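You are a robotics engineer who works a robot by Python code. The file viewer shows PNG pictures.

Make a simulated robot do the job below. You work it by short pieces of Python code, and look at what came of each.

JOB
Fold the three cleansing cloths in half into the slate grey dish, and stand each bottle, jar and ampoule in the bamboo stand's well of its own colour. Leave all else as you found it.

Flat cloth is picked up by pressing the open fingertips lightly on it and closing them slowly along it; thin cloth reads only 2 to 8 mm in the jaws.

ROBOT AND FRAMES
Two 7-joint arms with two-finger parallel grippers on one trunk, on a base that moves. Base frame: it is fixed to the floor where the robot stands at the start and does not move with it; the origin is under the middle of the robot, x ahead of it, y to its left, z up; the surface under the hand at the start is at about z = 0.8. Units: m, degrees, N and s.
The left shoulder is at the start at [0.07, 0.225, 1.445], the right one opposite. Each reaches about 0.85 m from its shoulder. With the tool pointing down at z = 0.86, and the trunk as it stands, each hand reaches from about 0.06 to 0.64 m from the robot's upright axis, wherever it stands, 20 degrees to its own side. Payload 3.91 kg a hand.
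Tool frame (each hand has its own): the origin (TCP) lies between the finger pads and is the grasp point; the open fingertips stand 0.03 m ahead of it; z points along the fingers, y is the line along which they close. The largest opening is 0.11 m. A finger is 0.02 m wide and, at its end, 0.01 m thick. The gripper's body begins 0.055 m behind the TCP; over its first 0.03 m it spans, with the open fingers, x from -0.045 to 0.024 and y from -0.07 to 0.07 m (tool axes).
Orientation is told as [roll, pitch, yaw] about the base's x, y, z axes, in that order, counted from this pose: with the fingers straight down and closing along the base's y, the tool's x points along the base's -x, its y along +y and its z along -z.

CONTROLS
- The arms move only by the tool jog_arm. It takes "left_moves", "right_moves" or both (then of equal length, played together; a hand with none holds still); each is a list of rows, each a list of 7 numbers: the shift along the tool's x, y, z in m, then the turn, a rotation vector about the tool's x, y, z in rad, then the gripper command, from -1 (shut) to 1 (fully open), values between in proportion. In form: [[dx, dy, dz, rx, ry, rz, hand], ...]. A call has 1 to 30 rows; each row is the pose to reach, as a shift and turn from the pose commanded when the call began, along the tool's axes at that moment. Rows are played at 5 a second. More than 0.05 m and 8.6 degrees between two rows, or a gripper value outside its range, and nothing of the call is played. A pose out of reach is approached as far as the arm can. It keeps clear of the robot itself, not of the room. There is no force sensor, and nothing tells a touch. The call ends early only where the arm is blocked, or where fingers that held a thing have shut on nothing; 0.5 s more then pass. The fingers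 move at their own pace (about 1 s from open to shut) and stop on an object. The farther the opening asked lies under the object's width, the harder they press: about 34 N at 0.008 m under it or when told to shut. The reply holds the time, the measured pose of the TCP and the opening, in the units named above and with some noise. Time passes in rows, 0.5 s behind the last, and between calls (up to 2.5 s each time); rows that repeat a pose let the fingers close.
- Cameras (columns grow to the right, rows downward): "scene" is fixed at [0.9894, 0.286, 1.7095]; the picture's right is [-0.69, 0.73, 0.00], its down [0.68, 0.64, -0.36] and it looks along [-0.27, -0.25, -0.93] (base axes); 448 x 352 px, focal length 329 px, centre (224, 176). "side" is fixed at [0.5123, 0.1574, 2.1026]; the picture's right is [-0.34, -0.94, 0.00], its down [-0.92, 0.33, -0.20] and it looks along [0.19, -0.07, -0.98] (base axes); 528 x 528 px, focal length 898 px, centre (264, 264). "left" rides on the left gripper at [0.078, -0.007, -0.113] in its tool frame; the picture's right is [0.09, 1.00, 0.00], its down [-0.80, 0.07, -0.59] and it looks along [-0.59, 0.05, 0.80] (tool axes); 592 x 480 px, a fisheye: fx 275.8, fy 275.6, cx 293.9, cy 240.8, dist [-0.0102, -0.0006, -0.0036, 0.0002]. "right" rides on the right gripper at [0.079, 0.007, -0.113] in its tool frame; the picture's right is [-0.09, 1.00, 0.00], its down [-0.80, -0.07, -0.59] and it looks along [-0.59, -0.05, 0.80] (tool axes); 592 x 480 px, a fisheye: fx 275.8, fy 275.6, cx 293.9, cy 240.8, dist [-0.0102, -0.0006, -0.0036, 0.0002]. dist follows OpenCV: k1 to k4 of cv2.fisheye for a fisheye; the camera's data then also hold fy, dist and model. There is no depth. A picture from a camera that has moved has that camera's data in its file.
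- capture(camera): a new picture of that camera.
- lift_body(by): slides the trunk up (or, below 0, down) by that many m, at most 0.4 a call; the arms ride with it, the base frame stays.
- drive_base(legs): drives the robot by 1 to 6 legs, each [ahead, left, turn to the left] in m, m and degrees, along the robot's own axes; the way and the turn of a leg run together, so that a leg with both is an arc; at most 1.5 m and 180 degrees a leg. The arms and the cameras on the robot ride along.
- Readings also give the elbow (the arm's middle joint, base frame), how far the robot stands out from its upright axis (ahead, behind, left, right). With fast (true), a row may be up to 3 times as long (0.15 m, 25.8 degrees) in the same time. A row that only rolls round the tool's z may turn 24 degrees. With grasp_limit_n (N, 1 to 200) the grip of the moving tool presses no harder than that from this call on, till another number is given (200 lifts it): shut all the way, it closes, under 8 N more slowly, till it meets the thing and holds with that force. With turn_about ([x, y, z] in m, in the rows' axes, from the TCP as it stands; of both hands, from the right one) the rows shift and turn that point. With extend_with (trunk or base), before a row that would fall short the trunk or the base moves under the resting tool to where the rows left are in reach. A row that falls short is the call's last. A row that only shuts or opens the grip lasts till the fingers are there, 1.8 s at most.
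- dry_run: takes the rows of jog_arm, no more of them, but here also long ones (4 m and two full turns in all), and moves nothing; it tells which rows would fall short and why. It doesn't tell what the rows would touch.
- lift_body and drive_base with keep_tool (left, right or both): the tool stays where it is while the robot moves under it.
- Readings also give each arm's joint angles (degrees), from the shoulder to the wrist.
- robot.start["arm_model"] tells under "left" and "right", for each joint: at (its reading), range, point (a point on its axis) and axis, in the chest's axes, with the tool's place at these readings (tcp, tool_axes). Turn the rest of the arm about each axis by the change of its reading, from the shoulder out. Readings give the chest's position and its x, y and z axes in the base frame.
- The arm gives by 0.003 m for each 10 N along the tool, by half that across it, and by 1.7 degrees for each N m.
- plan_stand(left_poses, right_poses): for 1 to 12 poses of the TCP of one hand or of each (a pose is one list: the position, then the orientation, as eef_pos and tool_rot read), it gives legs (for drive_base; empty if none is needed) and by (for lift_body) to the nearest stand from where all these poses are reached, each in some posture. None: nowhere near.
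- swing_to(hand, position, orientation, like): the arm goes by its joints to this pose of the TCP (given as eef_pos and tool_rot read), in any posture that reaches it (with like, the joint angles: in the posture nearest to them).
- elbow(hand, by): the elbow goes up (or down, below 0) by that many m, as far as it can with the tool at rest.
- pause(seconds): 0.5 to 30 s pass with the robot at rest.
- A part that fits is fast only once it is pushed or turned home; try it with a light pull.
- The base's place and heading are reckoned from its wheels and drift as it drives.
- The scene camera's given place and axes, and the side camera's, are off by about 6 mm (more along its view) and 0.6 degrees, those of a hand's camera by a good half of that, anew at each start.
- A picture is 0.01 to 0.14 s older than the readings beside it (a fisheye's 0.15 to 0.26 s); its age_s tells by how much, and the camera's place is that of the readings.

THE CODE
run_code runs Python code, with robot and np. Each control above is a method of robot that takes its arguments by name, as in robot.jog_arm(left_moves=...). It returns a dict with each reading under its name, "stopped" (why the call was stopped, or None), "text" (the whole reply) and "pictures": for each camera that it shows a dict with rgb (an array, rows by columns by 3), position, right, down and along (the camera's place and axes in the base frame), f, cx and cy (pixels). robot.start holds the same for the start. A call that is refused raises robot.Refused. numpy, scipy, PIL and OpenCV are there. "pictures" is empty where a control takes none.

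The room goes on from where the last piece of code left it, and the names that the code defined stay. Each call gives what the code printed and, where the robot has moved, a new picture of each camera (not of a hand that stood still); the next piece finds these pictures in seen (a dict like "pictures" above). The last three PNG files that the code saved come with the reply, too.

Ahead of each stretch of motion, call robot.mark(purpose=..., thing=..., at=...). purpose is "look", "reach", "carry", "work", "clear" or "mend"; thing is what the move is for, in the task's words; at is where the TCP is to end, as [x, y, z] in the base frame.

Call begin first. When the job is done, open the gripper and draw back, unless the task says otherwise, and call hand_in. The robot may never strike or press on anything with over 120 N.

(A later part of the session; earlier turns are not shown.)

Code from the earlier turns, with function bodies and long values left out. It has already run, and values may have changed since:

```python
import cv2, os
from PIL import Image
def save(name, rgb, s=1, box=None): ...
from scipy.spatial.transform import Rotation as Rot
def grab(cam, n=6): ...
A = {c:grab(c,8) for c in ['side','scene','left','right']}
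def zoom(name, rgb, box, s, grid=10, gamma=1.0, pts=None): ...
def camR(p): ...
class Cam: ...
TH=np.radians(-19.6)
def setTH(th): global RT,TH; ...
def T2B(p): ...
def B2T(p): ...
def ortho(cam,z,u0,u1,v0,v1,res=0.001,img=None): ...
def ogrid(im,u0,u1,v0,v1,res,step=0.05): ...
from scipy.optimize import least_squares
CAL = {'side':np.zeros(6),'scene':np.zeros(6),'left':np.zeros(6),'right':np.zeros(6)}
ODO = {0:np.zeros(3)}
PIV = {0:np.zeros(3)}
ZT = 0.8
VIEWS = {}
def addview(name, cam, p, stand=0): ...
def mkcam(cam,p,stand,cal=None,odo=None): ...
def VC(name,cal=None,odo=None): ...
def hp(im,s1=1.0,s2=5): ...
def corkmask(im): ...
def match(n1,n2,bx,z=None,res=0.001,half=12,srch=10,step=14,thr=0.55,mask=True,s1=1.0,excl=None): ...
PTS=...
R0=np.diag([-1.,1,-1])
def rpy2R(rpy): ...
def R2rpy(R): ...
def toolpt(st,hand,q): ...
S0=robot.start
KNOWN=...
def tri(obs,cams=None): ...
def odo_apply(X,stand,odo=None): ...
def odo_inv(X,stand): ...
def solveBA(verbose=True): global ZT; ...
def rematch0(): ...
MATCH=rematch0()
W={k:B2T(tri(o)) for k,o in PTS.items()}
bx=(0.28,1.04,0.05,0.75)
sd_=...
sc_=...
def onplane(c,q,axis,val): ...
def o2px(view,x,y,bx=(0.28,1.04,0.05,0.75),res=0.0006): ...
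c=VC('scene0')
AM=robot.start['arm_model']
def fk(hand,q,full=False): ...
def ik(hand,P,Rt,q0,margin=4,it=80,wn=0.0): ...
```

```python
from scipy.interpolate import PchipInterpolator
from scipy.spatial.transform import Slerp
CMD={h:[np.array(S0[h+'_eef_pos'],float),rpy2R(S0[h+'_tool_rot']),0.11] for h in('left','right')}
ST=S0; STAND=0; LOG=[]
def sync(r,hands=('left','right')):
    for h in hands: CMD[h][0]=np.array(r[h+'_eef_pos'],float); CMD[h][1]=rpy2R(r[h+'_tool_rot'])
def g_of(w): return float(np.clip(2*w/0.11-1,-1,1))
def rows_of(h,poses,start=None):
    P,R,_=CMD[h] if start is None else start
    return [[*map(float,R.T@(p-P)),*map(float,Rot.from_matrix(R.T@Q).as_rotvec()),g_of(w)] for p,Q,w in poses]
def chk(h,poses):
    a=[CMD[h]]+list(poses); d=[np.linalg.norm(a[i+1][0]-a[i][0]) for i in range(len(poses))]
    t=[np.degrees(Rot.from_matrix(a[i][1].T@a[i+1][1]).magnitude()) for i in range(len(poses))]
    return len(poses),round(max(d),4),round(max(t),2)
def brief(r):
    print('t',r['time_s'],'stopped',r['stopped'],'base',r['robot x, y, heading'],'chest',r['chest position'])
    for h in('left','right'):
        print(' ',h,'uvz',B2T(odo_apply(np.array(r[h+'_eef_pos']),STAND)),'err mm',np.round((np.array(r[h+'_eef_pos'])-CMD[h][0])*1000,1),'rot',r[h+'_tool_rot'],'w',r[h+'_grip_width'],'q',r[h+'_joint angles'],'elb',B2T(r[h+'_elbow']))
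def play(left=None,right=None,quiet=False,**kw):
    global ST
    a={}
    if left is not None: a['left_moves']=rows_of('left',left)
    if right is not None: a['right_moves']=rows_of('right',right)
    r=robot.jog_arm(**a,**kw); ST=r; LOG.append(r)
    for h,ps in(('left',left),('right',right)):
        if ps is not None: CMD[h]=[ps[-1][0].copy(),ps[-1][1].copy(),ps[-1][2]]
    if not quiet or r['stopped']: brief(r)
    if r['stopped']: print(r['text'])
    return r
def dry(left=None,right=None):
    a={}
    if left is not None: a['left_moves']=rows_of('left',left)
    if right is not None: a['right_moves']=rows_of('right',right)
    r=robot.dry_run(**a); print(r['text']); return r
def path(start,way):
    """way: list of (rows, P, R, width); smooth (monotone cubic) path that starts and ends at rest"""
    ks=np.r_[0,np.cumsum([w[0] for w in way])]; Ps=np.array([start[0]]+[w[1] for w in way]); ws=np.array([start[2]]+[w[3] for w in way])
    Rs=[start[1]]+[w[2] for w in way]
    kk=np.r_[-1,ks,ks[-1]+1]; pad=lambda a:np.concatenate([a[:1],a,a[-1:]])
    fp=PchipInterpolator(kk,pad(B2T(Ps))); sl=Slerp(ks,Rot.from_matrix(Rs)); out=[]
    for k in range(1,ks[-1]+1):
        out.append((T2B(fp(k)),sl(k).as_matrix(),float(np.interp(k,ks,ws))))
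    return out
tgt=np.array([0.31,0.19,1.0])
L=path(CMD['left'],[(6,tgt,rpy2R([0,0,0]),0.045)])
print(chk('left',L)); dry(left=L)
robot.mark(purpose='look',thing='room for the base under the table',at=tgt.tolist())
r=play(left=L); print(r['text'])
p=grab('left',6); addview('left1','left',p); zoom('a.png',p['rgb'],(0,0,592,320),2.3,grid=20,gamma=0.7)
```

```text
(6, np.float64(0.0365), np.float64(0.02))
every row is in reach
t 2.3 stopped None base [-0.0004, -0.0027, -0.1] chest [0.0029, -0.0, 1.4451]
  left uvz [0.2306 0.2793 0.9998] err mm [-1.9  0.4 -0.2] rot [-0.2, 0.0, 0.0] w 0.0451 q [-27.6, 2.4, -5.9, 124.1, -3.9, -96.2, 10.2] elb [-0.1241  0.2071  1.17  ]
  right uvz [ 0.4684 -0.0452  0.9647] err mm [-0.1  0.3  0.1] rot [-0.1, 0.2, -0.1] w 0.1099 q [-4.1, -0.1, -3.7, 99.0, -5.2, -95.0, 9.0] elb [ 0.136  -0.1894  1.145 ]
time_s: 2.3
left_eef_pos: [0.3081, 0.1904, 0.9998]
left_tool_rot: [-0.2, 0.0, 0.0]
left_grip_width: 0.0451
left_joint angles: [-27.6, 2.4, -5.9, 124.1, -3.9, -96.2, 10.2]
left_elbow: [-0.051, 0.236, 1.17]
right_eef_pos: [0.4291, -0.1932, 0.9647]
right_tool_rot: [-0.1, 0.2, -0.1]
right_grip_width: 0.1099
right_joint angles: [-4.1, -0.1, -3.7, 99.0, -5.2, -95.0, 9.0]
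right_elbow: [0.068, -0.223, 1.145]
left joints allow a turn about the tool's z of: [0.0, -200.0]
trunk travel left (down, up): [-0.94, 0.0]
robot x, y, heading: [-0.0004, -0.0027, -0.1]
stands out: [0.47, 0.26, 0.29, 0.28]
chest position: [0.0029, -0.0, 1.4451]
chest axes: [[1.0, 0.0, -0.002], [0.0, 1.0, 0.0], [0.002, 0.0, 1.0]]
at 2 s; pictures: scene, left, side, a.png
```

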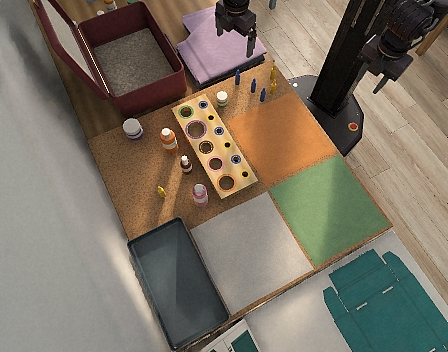

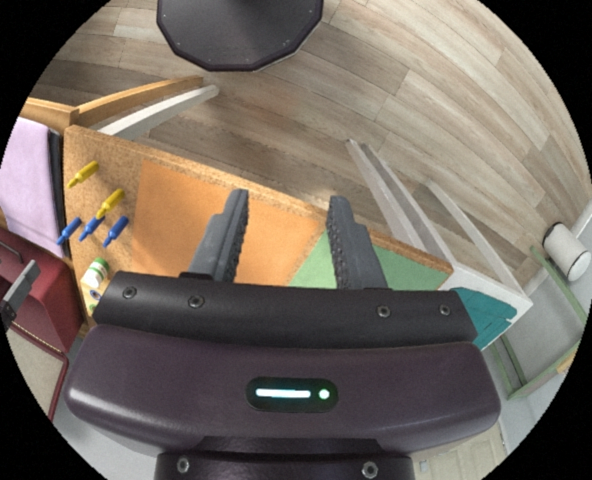

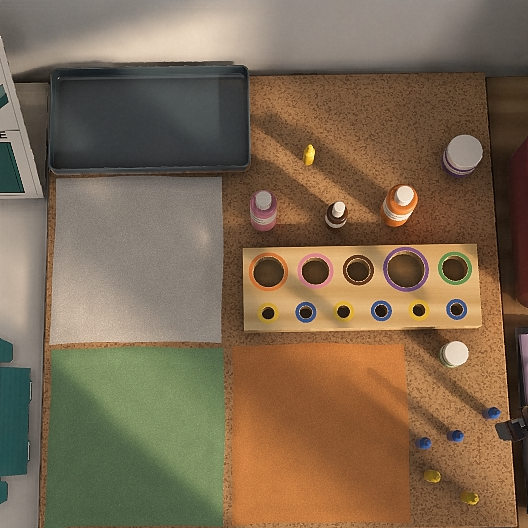

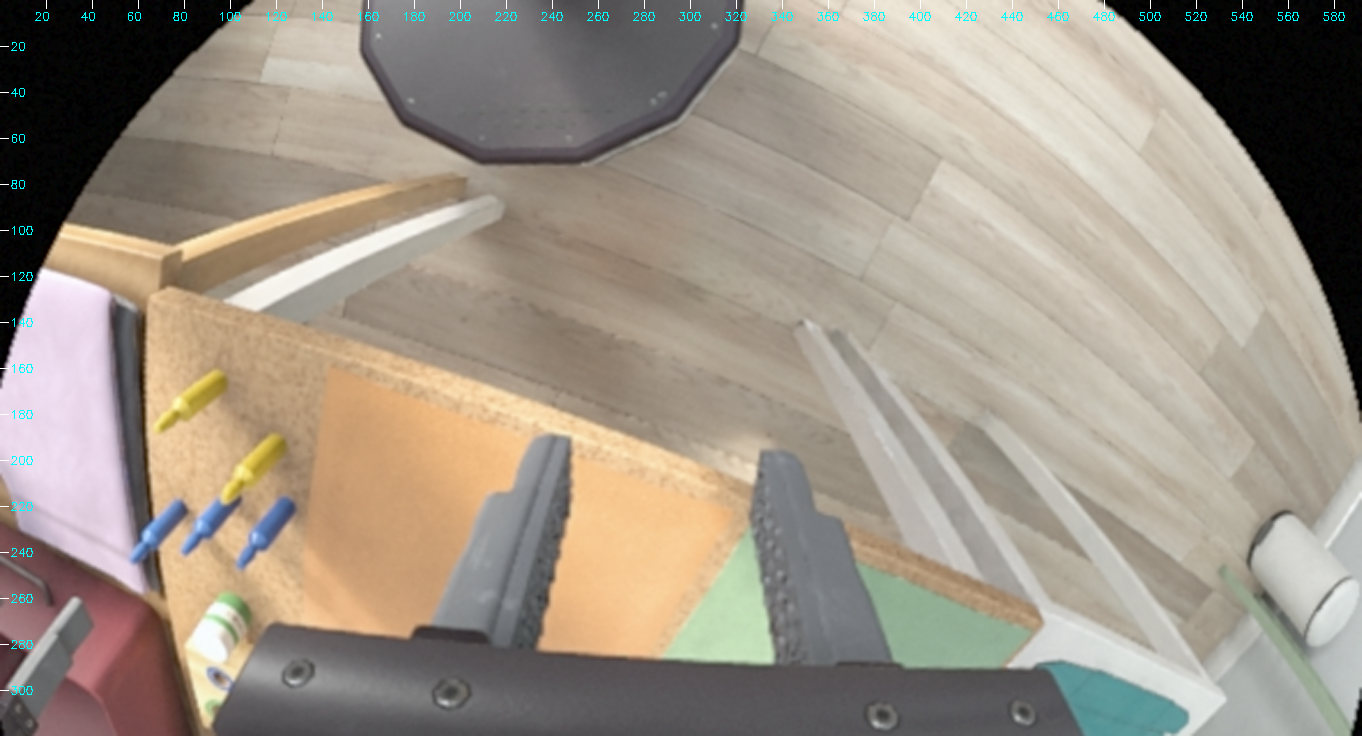

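```python
c=VC('left1')
for n,q in dict(legR_in_front=(501,199),legR_in_back=(503,214),legR_out=(494,194),wood=(466,178),legL_in_front=(796,323),legL_out=(810,320),white=(838,329),white2=(985,412)).items():
    print(n,B2T(c.onz(np.array(q)/2.3,0.0)))
for z in(0.2,0.25):
    print(z,[np.round(c.onz(np.array(q)/2.3,z)[:2],3) for q in[(360,48),(400,122),(476,164),(582,164),(678,118),(741,34)]])
zoom('a.png',p['rgb'],(320,120,470,280),7,grid=10,gamma=0.9)
zoom('b.png',p['rgb'],(60,50,260,160),6,grid=10,gamma=0.9)
P,R,w=CMD['left']
for yaw in(-90,-45,90):
    print(yaw); dry(left=[(P,rpy2R([0,0,yaw]),w)])
P,R,w=CMD['right']
for yaw in(-90,90):
    print('R',yaw); dry(right=[(P,rpy2R([0,0,yaw]),w)])
```

```text
legR_in_front [ 0.3369 -0.001   0.    ]
legR_in_back [0.3616 0.0116 0.    ]
legR_out [ 0.3321 -0.0161  0.    ]
wood [ 0.3189 -0.0747  0.    ]
legL_in_front [0.3485 0.5647 0.    ]
legL_out [0.3319 0.585  0.    ]
white [0.3234 0.6399 0.    ]
white2 [0.3246 1.0067 0.    ]
0.2 [array([ 0.046, -0.282]), array([ 0.175, -0.212]), array([ 0.249, -0.094]), array([0.251, 0.057]), array([0.177, 0.182]), array([0.043, 0.253])]
0.25 [array([ 0.056, -0.256]), array([ 0.178, -0.19 ]), array([ 0.248, -0.079]), array([0.25 , 0.064]), array([0.18 , 0.182]), array([0.053, 0.249])]
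-90
left hand would fall short: row 1 (row 1: the arm would meet the robot's body; short by 0.0 m and 87.0 degrees; another posture of the arm reaches the last pose; with extend_with the robot looks for a place from which the rows are in reach)
-45
left hand would fall short: row 1 (row 1: the arm would meet the robot's body; short by 0.0 m and 38.0 degrees; another posture of the arm reaches the last pose; with extend_with the robot looks for a place from which the rows are in reach)
90
every row is in reach
R -90
every row is in reach
R 90
right hand would fall short: row 1 (row 1: the arm would meet the robot's body; short by 0.0 m and 74.0 degrees; another posture of the arm reaches the last pose; with extend_with the robot looks for a place from which the rows are in reach)
at 2 s; pictures: scene, side, a.png, b.png
```

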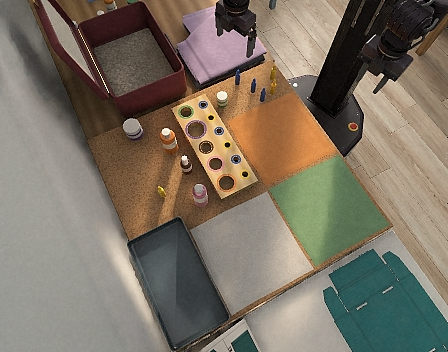

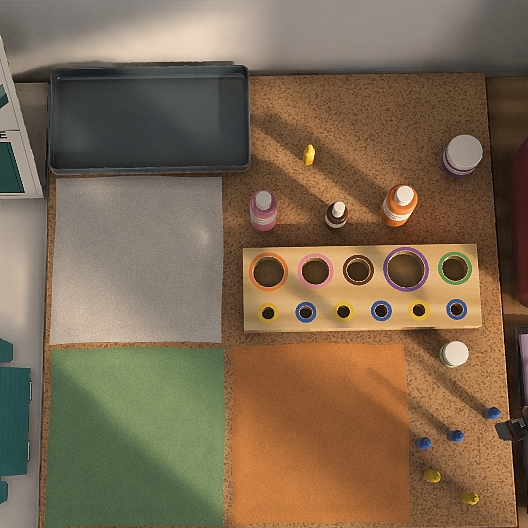

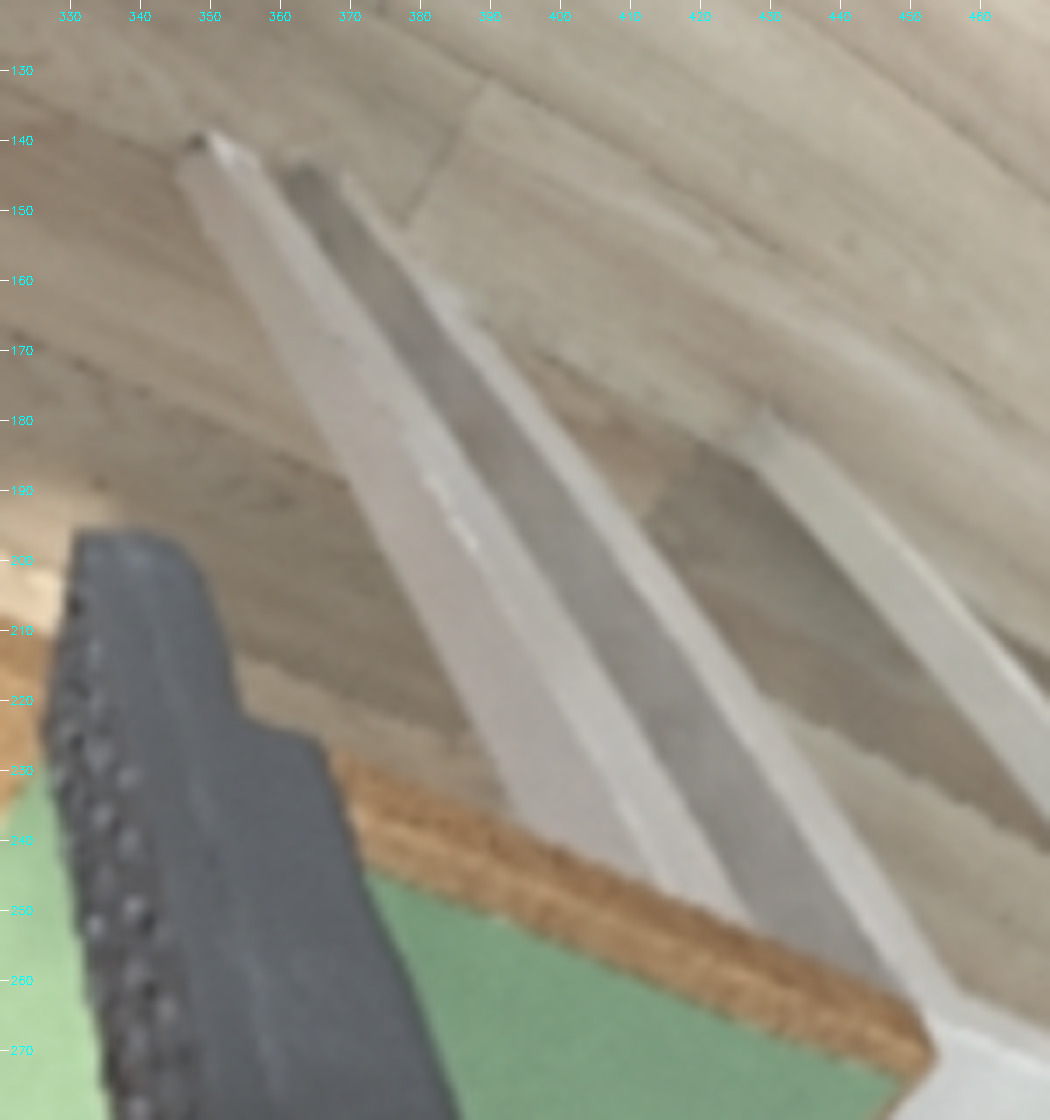

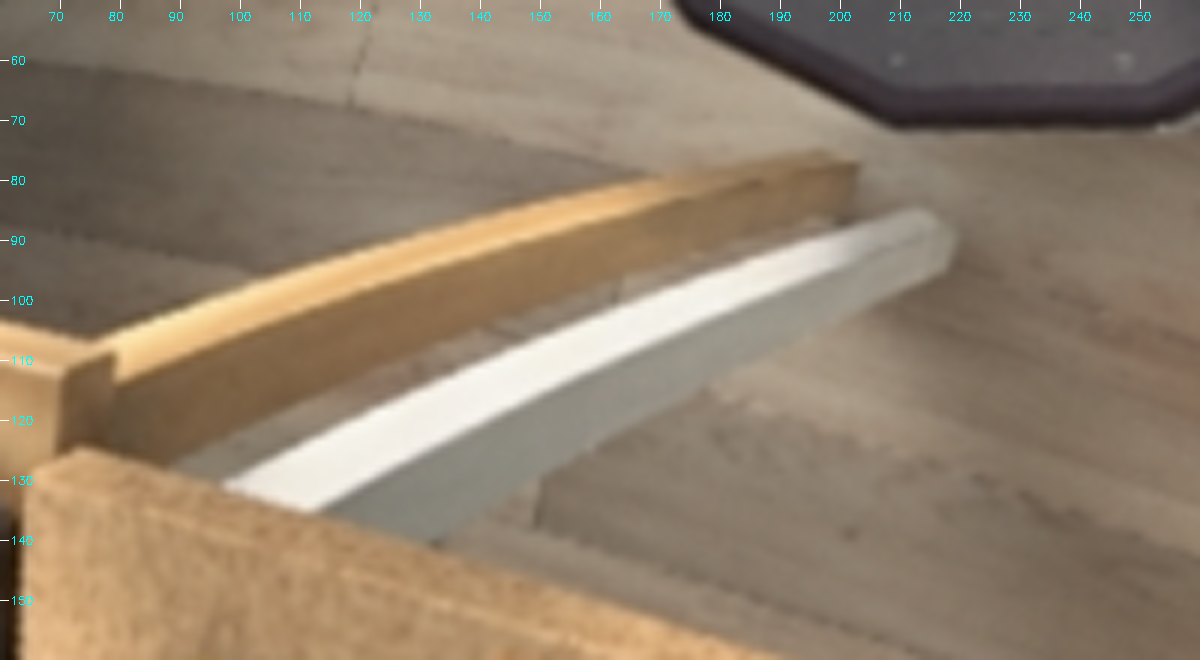

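```python
def rod(a,th):
    K=np.array([[0,-a[2],a[1]],[a[2],0,-a[0]],[-a[1],a[0],0]]); return np.eye(3)+np.sin(th)*K+(1-np.cos(th))*K@K
AMn={h:dict(ax=[np.array(a)/np.linalg.norm(a) for a in AM[h]['axis']],pt=np.array(AM[h]['point']),at=np.array(AM[h]['at']),tcp=np.array(AM[h]['tcp']),R=np.array(AM[h]['tool_axes']).T) for h in AM}
def fk(hand,q,full=False):
    m=AMn[hand]; R=np.eye(3); t=np.zeros(3); pts=np.zeros((7,3)); axs=np.zeros((7,3)); dq=np.radians(np.asarray(q)-m['at'])
    for i in range(7):
        a=m['ax'][i]; p=m['pt'][i]; pts[i]=R@p+t; axs[i]=R@a; Ri=rod(a,dq[i]); t=R@(p-Ri@p)+t; R=R@Ri
    P=R@m['tcp']+t; Rt=R@m['R']
    return (P,Rt,pts,axs) if full else (P,Rt)
def Rtool(yaw,tilt=0,roll=0):
    "yaw about the vertical from the table's axes, then lean so that the fingers point ahead (+u) by tilt"
    return RT@Rot.from_euler('y',-tilt,degrees=True).as_matrix()@Rot.from_euler('x',roll,degrees=True).as_matrix()@Rot.from_euler('z',yaw,degrees=True).as_matrix()@R0
def tip2tcp(tip,R): return T2B(tip)-0.03*R[:,2]
def tochest(P,R,stand):
    u0,v0,hd,zc=stand; Rc=RT@Rot.from_euler('z',hd,degrees=True).as_matrix(); o=T2B([u0,v0,zc])
    return Rc.T@(P-o),Rc.T@R
def fromchest(X,stand):
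    u0,v0,hd,zc=stand; return Rot.from_euler('z',hd,degrees=True).apply(X)+[u0,v0,zc]
print(B2T(Rtool(-90,45).T))
def clothposes(h,yaw,tilt=45):
    s=1 if h=='left' else -1; o=[]
    for n,u,v,z,t in [('grey',.711,.495,.80,0),('far_hi',.975,.474,.97,tilt),('far',.975,.474,.915,tilt),('end',.87,.474,.83,40),('green',.453,.495,.80,0),('green_up',.453,.495,.97,0),('orange',.453,.232,.80,0),('orange_up',.453,.232,.97,0)]:
        R=Rtool(yaw,t); o.append((n,tip2tcp([u,v+s*0.09,z],R),R))
    return o
def study(stand,poses,h,q0=None,show=True):
    q=np.array(AM[h]['at']) if q0 is None else q0; out=[]
    for n,P,R in poses:
        Pc,Rc=tochest(P,R,stand); q1,e=ik(h,Pc,Rc,q,it=150)
        _,_,pts,_=fk(h,q1,True); el=fromchest(pts[3],stand)
        if show: print('  %-5s %-10s e=%.3f'%(h,n,e),np.round(q1),'elbow',np.round(el,2))
        out.append(e)
        if e<1e-3: q=q1
    return out
for stand in [(0.22,0.287,10,1.25),(0.22,0.287,20,1.25),(0.15,0.33,10,1.2),(0.2,0.295,10,1.3)]:
    print(stand)
    for h in('left','right'): study(stand,clothposes(h,-90),h)
```

```text
[[-0.      1.     -0.    ]
 [ 0.7071  0.      0.7071]
 [ 0.7071 -0.     -0.7071]]
(0.22, 0.287, 10, 1.25)
  left  grey       e=0.000 [  21.   -4.    9.   80.  -38. -102.  -70.] elbow [0.37 0.52 0.98]
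  left  far_hi     e=0.000 [ 47.   5. -13.  60. -22. -57. -65.] elbow [0.47 0.58 1.06]
  left  far        e=0.000 [ 45.   5. -16.  55. -19. -50. -66.] elbow [0.46 0.58 1.05]
  left  end        e=0.000 [ 24.  11. -15.  75. -20. -53. -63.] elbow [0.37 0.59 0.99]
  left  green      e=0.000 [ -26.  -19.   21.  130.  -39. -101.  -89.] elbow [0.15 0.41 0.99]
  left  green_up   e=0.086 [ -22.   -3.    7.  140.   -0. -111. -107.] elbow [0.16 0.49 0.96]
  left  orange     e=0.000 [ -20.    1.  -36.  118.  -42. -106.  -24.] elbow [0.16 0.5  0.96]
  left  orange_up  e=0.063 [  -7.   15.  -55.  140.    6. -111.  -48.] elbow [0.21 0.58 0.96]
  right grey       e=0.000 [ 26. -13. -37.  68.  43. -98.  96.] elbow [0.45 0.18 1.  ]
  right far_hi     e=0.000 [ 48. -12. -31.  54.  34. -63.  99.] elbow [0.54 0.19 1.07]
  right far        e=0.000 [ 45. -13. -29.  49.  31. -55. 102.] elbow [0.53 0.19 1.06]
  right end        e=0.000 [ 27. -10. -37.  65.  40. -58.  99.] elbow [0.46 0.16 1.  ]
  right green      e=0.000 [  18.    6.  -84.  103.   63. -111.  122.] elbow [0.42 0.08 0.97]
  right green_up   e=0.065 [  -0.    6.  -60.  131.    6. -111.  156.] elbow [0.34 0.07 0.95]
  right orange     e=0.000 [-20.  41. -52. 136.  80. -97.  82.] elbow [ 0.29 -0.12  1.02]
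  right orange_up  e=0.123 [ -10.   41.  -46.  140.   60. -111.   99.] elbow [ 0.33 -0.11  1.01]
(0.22, 0.287, 20, 1.25)
  left  grey       e=0.000 [ 28.  -7.  -2.  67. -39. -98. -66.] elbow [0.37 0.54 1.  ]
  left  far_hi     e=0.000 [ 57.  -6. -21.  41. -20. -49. -66.] elbow [0.46 0.57 1.11]
  left  far        e=0.000 [ 57.  -7. -24.  33. -16. -41. -68.] elbow [0.46 0.57 1.1 ]
  left  end        e=0.000 [ 34.   3. -26.  63. -19. -50. -64.] elbow [0.37 0.59 1.01]
  left  green      e=0.000 [ -18.  -19.   15.  122.  -54. -106.  -78.] elbow [0.17 0.41 0.97]
  left  green_up   e=0.070 [ -18.    6.   -8.  140.    8. -111. -107.] elbow [0.13 0.53 0.96]
  left  orange     e=0.000 [ -18.   -7.  -37.  111.  -56. -109.  -21.] elbow [0.15 0.45 0.96]
  left  orange_up  e=0.064 [ -11.    6.  -53.  138.  -11. -111.  -47.] elbow [0.16 0.52 0.95]
  right grey       e=0.000 [  21.   -3.  -33.   79.   45. -103.   98.] elbow [0.47 0.17 0.98]
  right far_hi     e=0.000 [ 41.   1. -28.  69.  37. -70.  98.] elbow [0.56 0.17 1.04]
  right far        e=0.000 [ 38.  -1. -26.  64.  35. -62. 100.] elbow [0.54 0.18 1.02]
  right end        e=0.000 [ 22.   1. -34.  76.  44. -63. 100.] elbow [0.48 0.15 0.98]
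  right green      e=0.000 [  17.   13.  -81.  110.   64. -111.  128.] elbow [0.46 0.08 0.97]
  right green_up   e=0.064 [ -10.    7.  -49.  138.   -6. -111.  165.] elbow [0.33 0.06 0.95]
  right orange     e=0.000 [-41.  32. -33. 140.  80. -88.  75.] elbow [ 0.26 -0.1   1.04]
  right orange_up  e=0.141 [ -13.   49.  -48.  140.   80. -111.   92.] elbow [ 0.4  -0.12  1.04]
(0.15, 0.33, 10, 1.2)
  left  grey       e=0.000 [  35.   -7.    4.   66.  -35. -104.  -65.] elbow [0.37 0.56 0.97]
  left  far_hi     e=0.000 [ 69.  -4. -17.  28. -16. -49. -67.] elbow [0.46 0.59 1.11]
  left  far        e=0.000 [ 69.  -5. -19.  18. -13. -40. -69.] elbow [0.46 0.58 1.11]
  left  end        e=0.000 [ 40.   5. -21.  60. -19. -55. -60.] elbow [0.38 0.62 0.98]
  left  green      e=0.001 [ -17.    2.   -5.  128.    0. -111.  -94.] elbow [0.11 0.56 0.91]
  left  green_up   e=0.099 [ -13.   -3.   -3.  140.   -7. -111.  -92.] elbow [0.13 0.54 0.9 ]
  left  orange     e=0.005 [   0.   -0.  -51.  112.   -0. -111.  -49.] elbow [0.19 0.55 0.9 ]
  left  orange_up  e=0.090 [  -4.   -3.  -47.  133.  -10. -111.  -45.] elbow [0.17 0.53 0.9 ]
  right grey       e=0.000 [  35.  -11.  -29.   64.   39. -103.   91.] elbow [0.42 0.22 0.97]
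  right far_hi     e=0.000 [ 61. -13. -17.  39.  27. -59.  94.] elbow [0.5  0.24 1.08]
  right far        e=0.000 [ 59. -13. -16.  34.  24. -51.  97.] elbow [0.5  0.24 1.07]
  right end        e=0.000 [ 35. -11. -24.  61.  36. -59.  90.] elbow [0.42 0.22 0.97]
  right green      e=0.005 [  -3.    2.  -45.  116.    0. -111.  145.] elbow [0.26 0.12 0.9 ]
  right green_up   e=0.090 [   0.    8.  -48.  137.    9. -111.  142.] elbow [0.27 0.1  0.9 ]
  right orange     e=0.000 [ -24.   34.  -23.  138.   62. -111.   77.] elbow [ 0.2  -0.06  0.96]
  right orange_up  e=0.135 [ -20.    3.    1.  140.    7. -111.   94.] elbow [0.18 0.09 0.91]
(0.2, 0.295, 10, 1.3)
  left  grey       e=0.000 [ 24.   1.   2.  66. -39. -91. -64.] elbow [0.37 0.56 1.04]
  left  far_hi     e=0.000 [ 50.   4. -19.  46. -18. -47. -65.] elbow [0.46 0.58 1.12]
  left  far        e=0.000 [ 51.   3. -21.  37. -14. -38. -67.] elbow [0.46 0.58 1.12]
  left  end        e=0.000 [ 29.  10. -22.  61. -15. -44. -63.] elbow [0.38 0.6  1.05]
  left  green      e=0.000 [-20. -15.  23. 117. -62. -96. -65.] elbow [0.16 0.45 1.02]
  left  green_up   e=0.038 [ -24.   -2.    4.  140.   -0. -111. -104.] elbow [0.13 0.5  1.02]
  left  orange     e=0.000 [-13.   1. -35. 106. -53. -98. -13.] elbow [0.18 0.51 1.  ]
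  left  orange_up  e=0.039 [ -11.    8.  -48.  134.   -7. -111.  -45.] elbow [0.18 0.55 1.  ]
  right grey       e=0.000 [ 27. -18. -27.  55.  42. -87.  91.] elbow [0.43 0.21 1.06]
  right far_hi     e=0.000 [ 48. -15. -23.  43.  31. -51.  97.] elbow [0.51 0.21 1.12]
  right far        e=0.000 [ 49. -16. -21.  32.  27. -42. 102.] elbow [0.51 0.21 1.13]
  right end        e=0.000 [ 28. -15. -27.  52.  35. -45.  97.] elbow [0.44 0.2  1.06]
  right green      e=0.000 [  13.    2.  -80.   92.   80. -104.  100.] elbow [0.38 0.11 1.01]
  right green_up   e=0.040 [  -0.    5.  -57.  125.    6. -111.  152.] elbow [0.32 0.08 1.  ]
  right orange     e=0.000 [-30.  19. -32. 125.  80. -89.  57.] elbow [ 0.19 -0.02  1.04]
  right orange_up  e=0.072 [ -11.   44.  -46.  140.   69. -111.   91.] elbow [ 0.31 -0.12  1.08]
at 2 s; pictures: none, as the robot has not moved
```

```python
def remap(P,R,stand):
    Pc,Rc=tochest(P,R,stand); Rh=Rot.from_euler('z',ST['robot x, y, heading'][2],degrees=True).as_matrix()
    return np.array(ST['chest position'])+Rh@Pc, Rh@Rc
def seq(h,yaw,half=0.09):
    s=1 if h=='left' else -1; o=[]
    K=[('pre',.66,.495,.90,20,0),('above',.711,.495,.86,0,1),('grey',.711,.495,.80,0,1),('grey_up',.72,.49,.95,10,1),('far_hi',.975,.474,.97,45,1),('far',.975,.474,.915,45,1),('end',.878,.474,.82,30,1),('out',.83,.474,.90,30,1),
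       ('g_ab',.453,.495,.87,0,1),('green',.453,.495,.80,0,1),('green_up',.47,.495,.95,10,1),('far_hi',.975,.474,.97,45,1),('end',.878,.474,.82,30,1),('out',.83,.474,.90,30,1),('mid',.6,.474,.92,15,1),
       ('o_ab',.453,.232,.88,0,1),('orange',.453,.232,.80,0,1),('orange_up',.47,.25,.95,10,1),('mid',.65,.474,.97,25,1),('far_hi',.975,.474,.97,45,1)]
    for n,u,v,z,t,y in K:
        R=Rtool(yaw*(y if y else 0.3),t); o.append((n,tip2tcp([u,v+s*half,z],R),R))
    return o
for stand in [(0.22,0.287,10,1.33),(0.22,0.287,10,1.37),(0.22,0.287,15,1.35)]:
    print(stand)
    for h in('left','right'): print(h,np.round(study(stand,seq(h,-90),h,show=False),3))
stand=(0.22,0.287,10,1.35)
for h in('left','right'): study(stand,seq(h,-90),h)
def drys(stand,yl,yr,idx,half=0.09):
    L=[(*remap(P,R,stand),0.03) for n,P,R in [seq('left',yl,half)[i] for i in idx]]; Rr=[(*remap(P,R,stand),0.03) for n,P,R in [seq('right',yr,half)[i] for i in idx]]
    try: dry(L,Rr)
    except robot.Refused as e: print('refused',e)
for yl,yr in[(-90,-90),(90,90),(-90,90),(90,-90)]:
    print(yl,yr); drys(stand,yl,yr,range(0,12))
```

```text
(0.22, 0.287, 10, 1.33)
left [0.   0.   0.   0.   0.   0.   0.   0.   0.   0.   0.01 0.   0.   0.   0.   0.   0.   0.   0.   0.  ]
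right [0.    0.    0.    0.    0.    0.    0.    0.    0.    0.    0.005 0.    0.    0.    0.    0.    0.    0.035 0.    0.   ]
(0.22, 0.287, 10, 1.37)
left [0. 0. 0. 0. 0. 0. 0. 0. 0. 0. 0. 0. 0. 0. 0. 0. 0. 0. 0. 0.]
right [0.    0.    0.    0.    0.    0.    0.    0.    0.    0.    0.    0.    0.    0.    0.    0.    0.    0.018 0.029 0.   ]
(0.22, 0.287, 15, 1.35)
left [0. 0. 0. 0. 0. 0. 0. 0. 0. 0. 0. 0. 0. 0. 0. 0. 0. 0. 0. 0.]
right [0.    0.    0.    0.    0.    0.    0.    0.    0.    0.    0.    0.    0.    0.    0.    0.    0.    0.033 0.    0.   ]
  left  pre        e=0.000 [ -5.  -5.   7. 108. -16. -83. -29.] elbow [0.24 0.5  1.05]
  left  above      e=0.000 [ 20.  -1.   6.  73. -41. -95. -65.] elbow [0.37 0.54 1.08]
  left  grey       e=0.000 [ 21.   4.  -1.  62. -38. -82. -63.] elbow [0.37 0.56 1.08]
  left  grey_up    e=0.000 [  18.   -9.   14.   91.  -48. -102.  -65.] elbow [0.36 0.5  1.07]
  left  far_hi     e=0.000 [ 45.   7. -23.  48. -18. -42. -62.] elbow [0.46 0.59 1.15]
  left  far        e=0.000 [ 47.   5. -25.  35. -14. -32. -64.] elbow [0.47 0.58 1.16]
  left  end        e=0.000 [ 36.   8. -24.  44. -20. -43. -61.] elbow [0.43 0.59 1.12]
  left  out        e=0.000 [ 24.  12. -15.  75. -32. -60. -53.] elbow [0.37 0.6  1.09]
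  left  g_ab       e=0.000 [-24. -19.  25. 124. -54. -97. -77.] elbow [0.16 0.42 1.08]
  left  green      e=0.000 [-26.  -1.  15. 111. -53. -82. -61.] elbow [0.13 0.5  1.07]
  left  green_up   e=0.000 [ -32.  -19.   15.  140.  -18.  -96. -105.] elbow [0.13 0.41 1.1 ]
  left  far_hi     e=0.000 [ 42.  -2.  -6.  49.  -7. -46. -86.] elbow [0.46 0.55 1.14]
  left  end        e=0.000 [ 32.  -1.  -7.  45.  -7. -47. -86.] elbow [0.42 0.55 1.11]
  left  out        e=0.000 [ 19.   0.  -4.  77. -11. -66. -84.] elbow [0.36 0.54 1.07]
  left  mid        e=0.000 [-13.  -6.   6. 119. -20. -91. -87.] elbow [0.2  0.48 1.06]
  left  o_ab       e=0.000 [ -14.   11.  -47.  117.  -14. -100.  -38.] elbow [0.18 0.55 1.06]
  left  orange     e=0.000 [-11.  14. -50. 104. -14. -87. -35.] elbow [0.2  0.57 1.06]
  left  orange_up  e=0.000 [ -10.   18.  -51.  130.  -14. -103.  -34.] elbow [0.2  0.59 1.06]
  left  mid        e=0.000 [ -9.  -7.   4. 121. -13. -88. -93.] elbow [0.23 0.48 1.05]
  left  far_hi     e=0.000 [ 42.  -3.  -4.  49.  -6. -46. -89.] elbow [0.46 0.54 1.14]
  right pre        e=0.000 [ 19.   5. -60.  92.  26. -90.  70.] elbow [0.43 0.09 1.07]
  right above      e=0.000 [ 24. -17. -33.  61.  42. -90.  94.] elbow [0.44 0.19 1.1 ]
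  right grey       e=0.000 [ 24. -19. -26.  51.  30. -79. 101.] elbow [0.43 0.2  1.1 ]
  right grey_up    e=0.000 [  27.   -6.  -47.   81.   44. -101.  103.] elbow [0.46 0.15 1.09]
  right far_hi     e=0.000 [ 45. -14. -28.  41.  28. -48. 105.] elbow [0.52 0.19 1.16]
  right far        e=0.000 [ 48. -16. -27.  26.  24. -38. 112.] elbow [0.53 0.21 1.17]
  right end        e=0.000 [ 36. -17. -24.  34.  25. -47. 108.] elbow [0.49 0.2  1.13]
  right out        e=0.000 [ 25. -11. -36.  65.  41. -66.  96.] elbow [0.45 0.17 1.09]
  right g_ab       e=0.000 [  17.    3.  -85.   97.   74. -108.  111.] elbow [0.41 0.09 1.06]
  right green      e=0.000 [ -3.  -6. -66.  84.  73. -85.  92.] elbow [0.31 0.13 1.05]
  right green_up   e=0.000 [  20.    9.  -81.  114.   32. -111.  151.] elbow [0.43 0.07 1.07]
  right far_hi     e=0.000 [ 46.  -7. -39.  44.  17. -54. 124.] elbow [0.54 0.17 1.16]
  right end        e=0.000 [ 37. -11. -36.  37.  13. -51. 126.] elbow [0.5  0.18 1.13]
  right out        e=0.000 [ 28.  -2. -43.  69.  21. -72. 122.] elbow [0.47 0.13 1.09]
  right mid        e=0.000 [  17.   10.  -65.  104.   34. -100.  131.] elbow [0.43 0.06 1.07]
  right o_ab       e=0.000 [-36.  28. -33. 134.  57. -90.  85.] elbow [ 0.2  -0.08  1.12]
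  right orange     e=0.000 [-42.  -3. -16. 119.  48. -73.  63.] elbow [0.14 0.06 1.12]
  right orange_up  e=0.022 [  18.   52.  -91.  140.   80. -100.  110.] elbow [ 0.42 -0.13  1.16]
  right mid        e=0.000 [  37.   12.  -82.  102.   66. -105.  115.] elbow [0.51 0.07 1.11]
  right far_hi     e=0.000 [ 45. -15. -26.  41.  30. -47. 102.] elbow [0.52 0.2  1.16]
-90 -90
left hand would fall short: row 9 (row 9: the arm would meet the robot's body; short by 0.113 m and 11.0 degrees; another posture of the arm reaches the last pose; with extend_with the robot looks for a place from which the rows are in reach)
right hand would fall short: row 2, 3, 4 (row 2: the arm would meet the robot's body; short by 0.027 m and 25.0 degrees; another posture of the arm reaches the last pose; with extend_with the robot looks for a place from which the rows are in reach)
90 90
right hand would fall short: row 4, 9, 11, 12 (row 4: the arm would meet the robot's body; short by 0.048 m and 3.0 degrees; another posture of the arm reaches the last pose; with extend_with the robot looks for a place from which the rows are in reach)
-90 90
left hand would fall short: row 9 (row 9: the arm would meet the robot's body; short by 0.113 m and 11.0 degrees; another posture of the arm reaches the last pose; with extend_with the robot looks for a place from which the rows are in reach)
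right hand would fall short: row 4, 9, 11, 12 (row 4: the arm would meet the robot's body; short by 0.048 m and 3.0 degrees; another posture of the arm reaches the last pose; with extend_with the robot looks for a place from which the rows are in reach)
90 -90
right hand would fall short: row 2, 3, 4 (row 2: the arm would meet the robot's body; short by 0.027 m and 25.0 degrees; another posture of the arm reaches the last pose; with extend_with the robot looks for a place from which the rows are in reach)
at 2 s; pictures: scene, side
```

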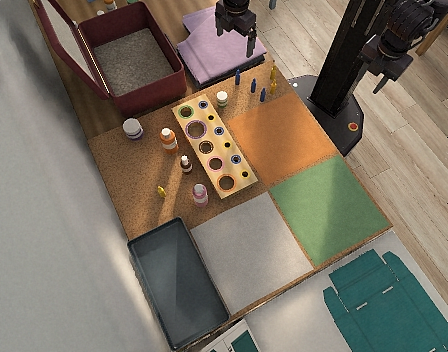

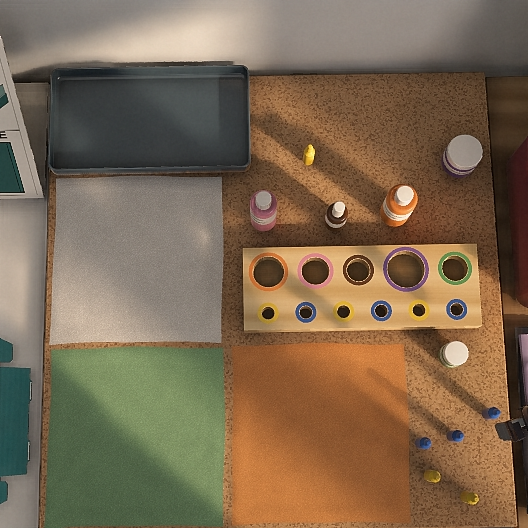

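```python
import re
def mk(h,K,yaw,half=0.09):
    s=1 if h=='left' else -1; o=[]
    for u,v,z,t,y in K:
        R=Rtool(yaw*y,t); o.append((tip2tcp([u,v+s*half,z],R),R))
    return o
def dr(h,poses,stand):
    ps=[(*remap(P,R,stand),0.03) for P,R in poses]
    try: t=robot.dry_run(**{h+'_moves':rows_of(h,ps)})['text']
    except robot.Refused as e: return 'REF '+str(e)
    if 'every row' in t: return 'ok'
    m=re.search(r'row ([\d, ]+) \(row \d+: ([^;]*); short by ([\d.]+) m and ([\d.]+)',t)
    return (m.group(1)+(':B' if 'body' in m.group(2) else ':R')+m.group(3)+'/'+m.group(4)) if m else t
PRE=[(.62,.45,.84,20,0.1),(.70,.495,.84,20,1)]
Kgrey=PRE+[(.711,.495,.84,0,1),(.711,.495,.80,0,1),(.715,.495,.86,3,1),(.74,.49,.95,20,1)]
Kfar=PRE+[(.85,.474,.97,35,1),(.975,.474,.97,45,1),(.975,.474,.915,45,1),(.878,.474,.82,30,1)]
Kgreen=PRE+[(.55,.495,.88,10,1),(.453,.495,.84,0,1),(.453,.495,.80,0,1),(.457,.495,.86,3,1),(.49,.495,.95,20,1),(.7,.48,.97,30,1)]
Korange=PRE+[(.55,.4,.92,15,1),(.453,.232,.86,0,1),(.453,.232,.80,0,1),(.457,.235,.86,3,1),(.49,.28,.95,20,1),(.66,.474,.97,30,1)]
import time; t0=time.time()
for stand in [(0.22,0.287,10,1.37),(0.22,0.287,10,1.40),(0.22,0.287,10,1.445),(0.17,0.315,10,1.445)]:
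    print(stand)
    for h in('left','right'):
        for yaw in(-90,90):
            print('  ',h,yaw,[dr(h,mk(h,K,yaw),stand) for K in(Kgrey,Kfar,Kgreen,Korange)])
    print(time.time()-t0)
```

```text
(0.22, 0.287, 10, 1.37)
   left -90 ['ok', 'ok', 'ok', 'ok']
   left 90 ['ok', 'ok', '7, 8:B0.07/14.0', 'ok']
   right -90 ['3:B0.011/11.0', 'ok', '7, 8:R0.051/10.0', '8:B0.245/11.0']
   right 90 ['ok', 'ok', 'ok', 'ok']
12.660301685333252
(0.22, 0.287, 10, 1.4)
   left -90 ['ok', 'ok', 'ok', 'ok']
   left 90 ['ok', 'ok', '7:B0.08/16.0', 'ok']
   right -90 ['3:B0.011/11.0', '5, 6:R0.01/0.0', '7, 8:R0.018/3.0', 'ok']
   right 90 ['ok', '5, 6:B0.011/0.0', 'ok', 'ok']
24.39070153236389
(0.22, 0.287, 10, 1.445)
   left -90 ['ok', '5, 6:R0.044/0.0', 'ok', 'ok']
   left 90 ['ok', '5, 6:R0.041/0.0', '7:B0.071/14.0', 'ok']
   right -90 ['3, 4:B0.017/18.0', '5, 6:R0.055/0.0', 'ok', 'ok']
   right 90 ['4:B0.021/0.0', '5, 6:R0.055/0.0', 'ok', 'ok']
34.70189380645752
(0.17, 0.315, 10, 1.445)
   left -90 ['4:R0.007/0.0', '4, 5, 6:R0.047/5.0', 'ok', 'ok']
   left 90 ['4:R0.007/0.0', '4, 5, 6:R0.045/4.0', '7:B0.02/4.0', 'ok']
   right -90 ['3, 4:B0.018/18.0', '4, 5, 6:R0.037/3.0', 'ok', 'ok']
   right 90 ['4:B0.032/0.0', '4, 5, 6:R0.037/3.0', 'ok', 'ok']
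44.83545637130737
at 2 s; pictures: scene, side
```

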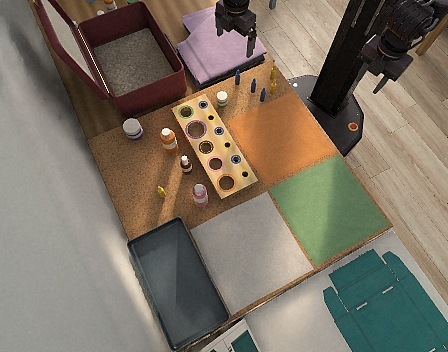

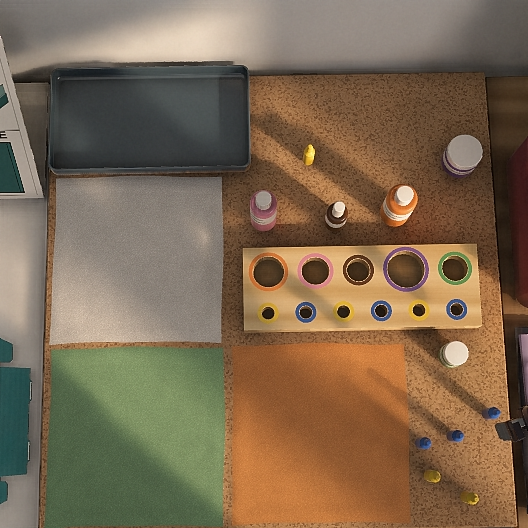

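```python
def basepose():
    x,y,h=ST['robot x, y, heading']; p=B2T(odo_apply(np.array([x,y,0.]),STAND)); return p[0],p[1],h+np.degrees(ODO[STAND][2])-np.degrees(TH)
def leg_to(u,v,hd):
    u0,v0,h0=basepose(); th=np.radians(hd-h0)
    d=Rot.from_euler('z',-np.radians(h0)-th/2).apply([u-u0,v-v0,0])[:2]/np.sinc(th/2/np.pi)
    return [float(d[0]),float(d[1]),float(hd-h0)]
def drive(legs,**kw):
    global ST,STAND
    r=robot.drive_base(legs=legs,**kw); ST=r; LOG.append(r)
    x,y,h=r['robot x, y, heading']; piv=np.array([x,y,0.]); new=STAND+1
    d=odo_apply(piv,STAND)-piv; ODO[new]=np.array([d[0],d[1],ODO[STAND][2]]); PIV[new]=piv; STAND=new
    sync(r); brief(r); print('base uv',basepose()); return r
A1={c:grab(c,8) for c in['side','scene']}
addview('side1','side',A1['side']); addview('scene1','scene',A1['scene'])
lg=leg_to(0.10,0.28,10); print(basepose(),lg)
robot.mark(purpose='reach',thing='grey cleansing cloth',at=T2B([0.711,0.585,0.83]).tolist())
r=drive([lg])
p=grab('left',6); addview('left2','left',p,STAND); q=grab('right',6); addview('right2','right',q,STAND)
```

```text
(np.float64(0.0004881771327033615), np.float64(-0.0026854577053279996), np.float64(18.630000000000003)) [0.16647414579681782, 0.24953962088947623, -8.630000000000003]
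t 4.9 stopped None base [0.177, 0.2351, -8.1] chest [0.1862, 0.2331, 1.4451]
  left uvz [0.3675 0.5223 0.9998] err mm [0. 0. 0.] rot [-0.2, 0.0, -8.4] w 0.0451 q [-27.6, 2.4, -5.9, 124.1, -3.9, -96.3, 10.1] elb [0.005  0.5022 1.17  ]
  right uvz [0.5551 0.1667 0.9647] err mm [0. 0. 0.] rot [-0.1, 0.2, -8.5] w 0.1099 q [-4.1, -0.1, -3.8, 99.1, -5.2, -95.0, 9.0] elb [0.2058 0.0719 1.145 ]
base uv (np.float64(0.09213377922761007), np.float64(0.279485915074871), np.float64(10.630000000000004))
at 5 s; pictures: scene, right, left, side
```

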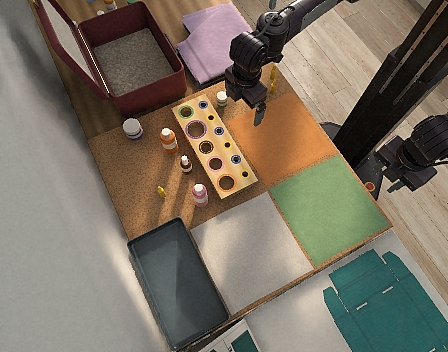

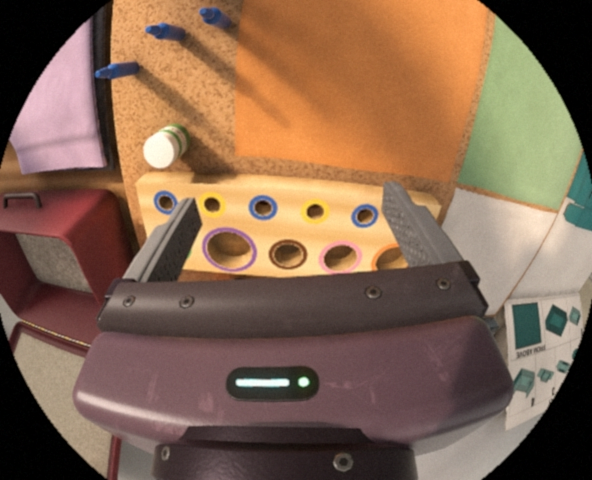

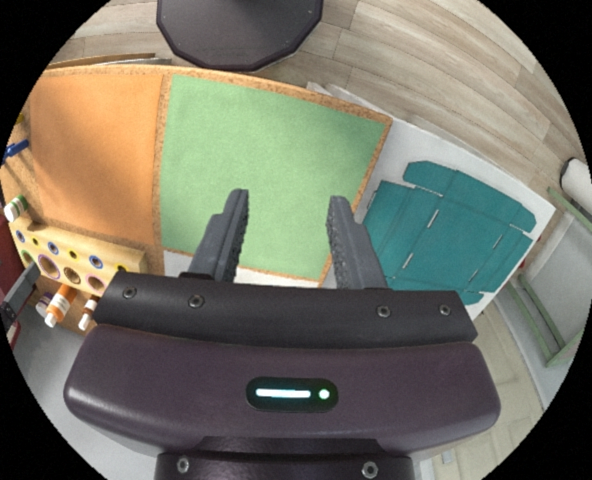

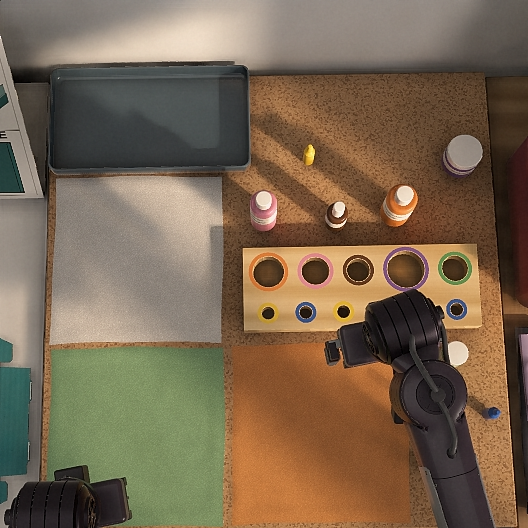

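```python
ZS=0.8305
RING={'wO':0.0285,'wPk':0.0262,'wBr':0.0228,'wP':0.0335,'wG':0.0248,'wy1':0.015,'wb1':0.015,'wy2':0.015,'wb2':0.015,'wy3':0.015,'wb3':0.015}
from scipy.ndimage import map_coordinates
def samp(cam,X,lab=None):
    q=cam.proj(T2B(X))-0.5; im=cam.rgb.astype(np.float32) if lab is None else lab
    return np.stack([map_coordinates(im[...,k],[q[...,1],q[...,0]],order=1,mode='nearest') for k in range(3)],-1)
def fitcircle(P,c0,r0,fixr=False,fs=0.0003):
    f=lambda x:np.hypot(*(P-x[:2]).T)-(r0 if fixr else x[2])
    s=least_squares(f,np.r_[c0,r0],loss='cauchy',f_scale=fs); return s.x,f(s.x)
def fitring(cam,key,c0=None,z=None,rng=0.003,r0=None):
    z=ZS if z is None else z; c=np.array(W[key][:2] if c0 is None else c0,float); r0=RING[key] if r0 is None else r0
    lab=cv2.cvtColor(cv2.GaussianBlur(cam.rgb.astype(np.float32)/255,(0,0),0.6),cv2.COLOR_RGB2LAB)
    for it in range(3):
        an=np.linspace(0,2*np.pi,72,endpoint=False); rr=np.arange(-rng,rng+1e-9,0.0001)+r0
        X=np.stack([c[0]+np.cos(an)[:,None]*rr,c[1]+np.sin(an)[:,None]*rr,np.full((72,len(rr)),z)],-1)
        S=samp(cam,X,lab); g=np.linalg.norm((S[:,8:]-S[:,:-8])*[0.5,1,1],axis=-1); k=g.argmax(1); rk=rr[k+4]; ok=(k>0)&(k<g.shape[1]-1)&(g.max(1)>0.3*np.median(g.max(1)))
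        P=np.c_[c[0]+np.cos(an)*rk,c[1]+np.sin(an)*rk][ok]
        if len(P)<10: return c,0,0
        x,e=fitcircle(P,c,r0); c=x[:2]; rng=0.002
    return c,x[2],(np.abs(e)<0.0006).sum()/72
for vn in['side1','right2']:
    for k in RING:
        c,r,f=fitring(VC(vn),k); print(vn,k,np.round((c-W[k][:2])*1000,1),round(r*1000,1),round(f,2))
bx=(0.40,0.75,-0.06,0.40)
Image.fromarray(np.vstack([ogrid(ortho(VC(n),ZS,*bx,0.0005),*bx,0.0005) for n in['right2','left2']])).save('a.png')
for a in['left1','right2','left2']:
    M=match(a,'side1',(0.28,0.64,-0.06,0.40),step=10,srch=14,thr=0.7); print(a,len(M['raw']),np.median(M['raw'][:,2:4],0)*1000 if len(M['raw']) else '')
```

```text
side1 wO [-0.2  0.1] 28.4 0.99
side1 wPk [-0.2  0.2] 26.1 0.97
side1 wBr [-0.2  0.3] 22.4 1.0
side1 wP [-0.1  0.4] 32.9 0.99
side1 wG [-0.   0.1] 24.4 0.97
side1 wy1 [-0.2 -0.1] 15.1 0.92
side1 wb1 [-0.2  0. ] 14.9 0.97
side1 wy2 [-0.3 -0.1] 15.2 0.99
side1 wb2 [-0.  -0.2] 14.9 0.99
side1 wy3 [-0.1 -0. ] 15.2 0.93
side1 wb3 [-0.   0.1] 14.9 0.99
right2 wO [-3.9  0.1] 27.5 0.19
right2 wPk [-2.4  2.2] 26.0 0.76
right2 wBr [-2.1  2.1] 22.2 0.94
right2 wP [-1.2  1.9] 33.0 0.93
right2 wG [-1.2 -1.2] 24.7 0.18
right2 wy1 [ 0.2 -1.2] 14.9 0.38
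right2 wb1 [-2.7  1.9] 14.7 0.96
right2 wy2 [-2.4  1.7] 15.1 1.0
right2 wb2 [-1.8  1.4] 14.8 1.0
right2 wy3 [-1.4  1.2] 15.2 0.86
right2 wb3 [-1.   0.8] 14.8 0.78
left1 101 [2.1099 0.7441]
right2 376 [ 2.6602 -1.0894]
left2 129 [1.2217 0.9803]
at 5 s; pictures: a.png
```

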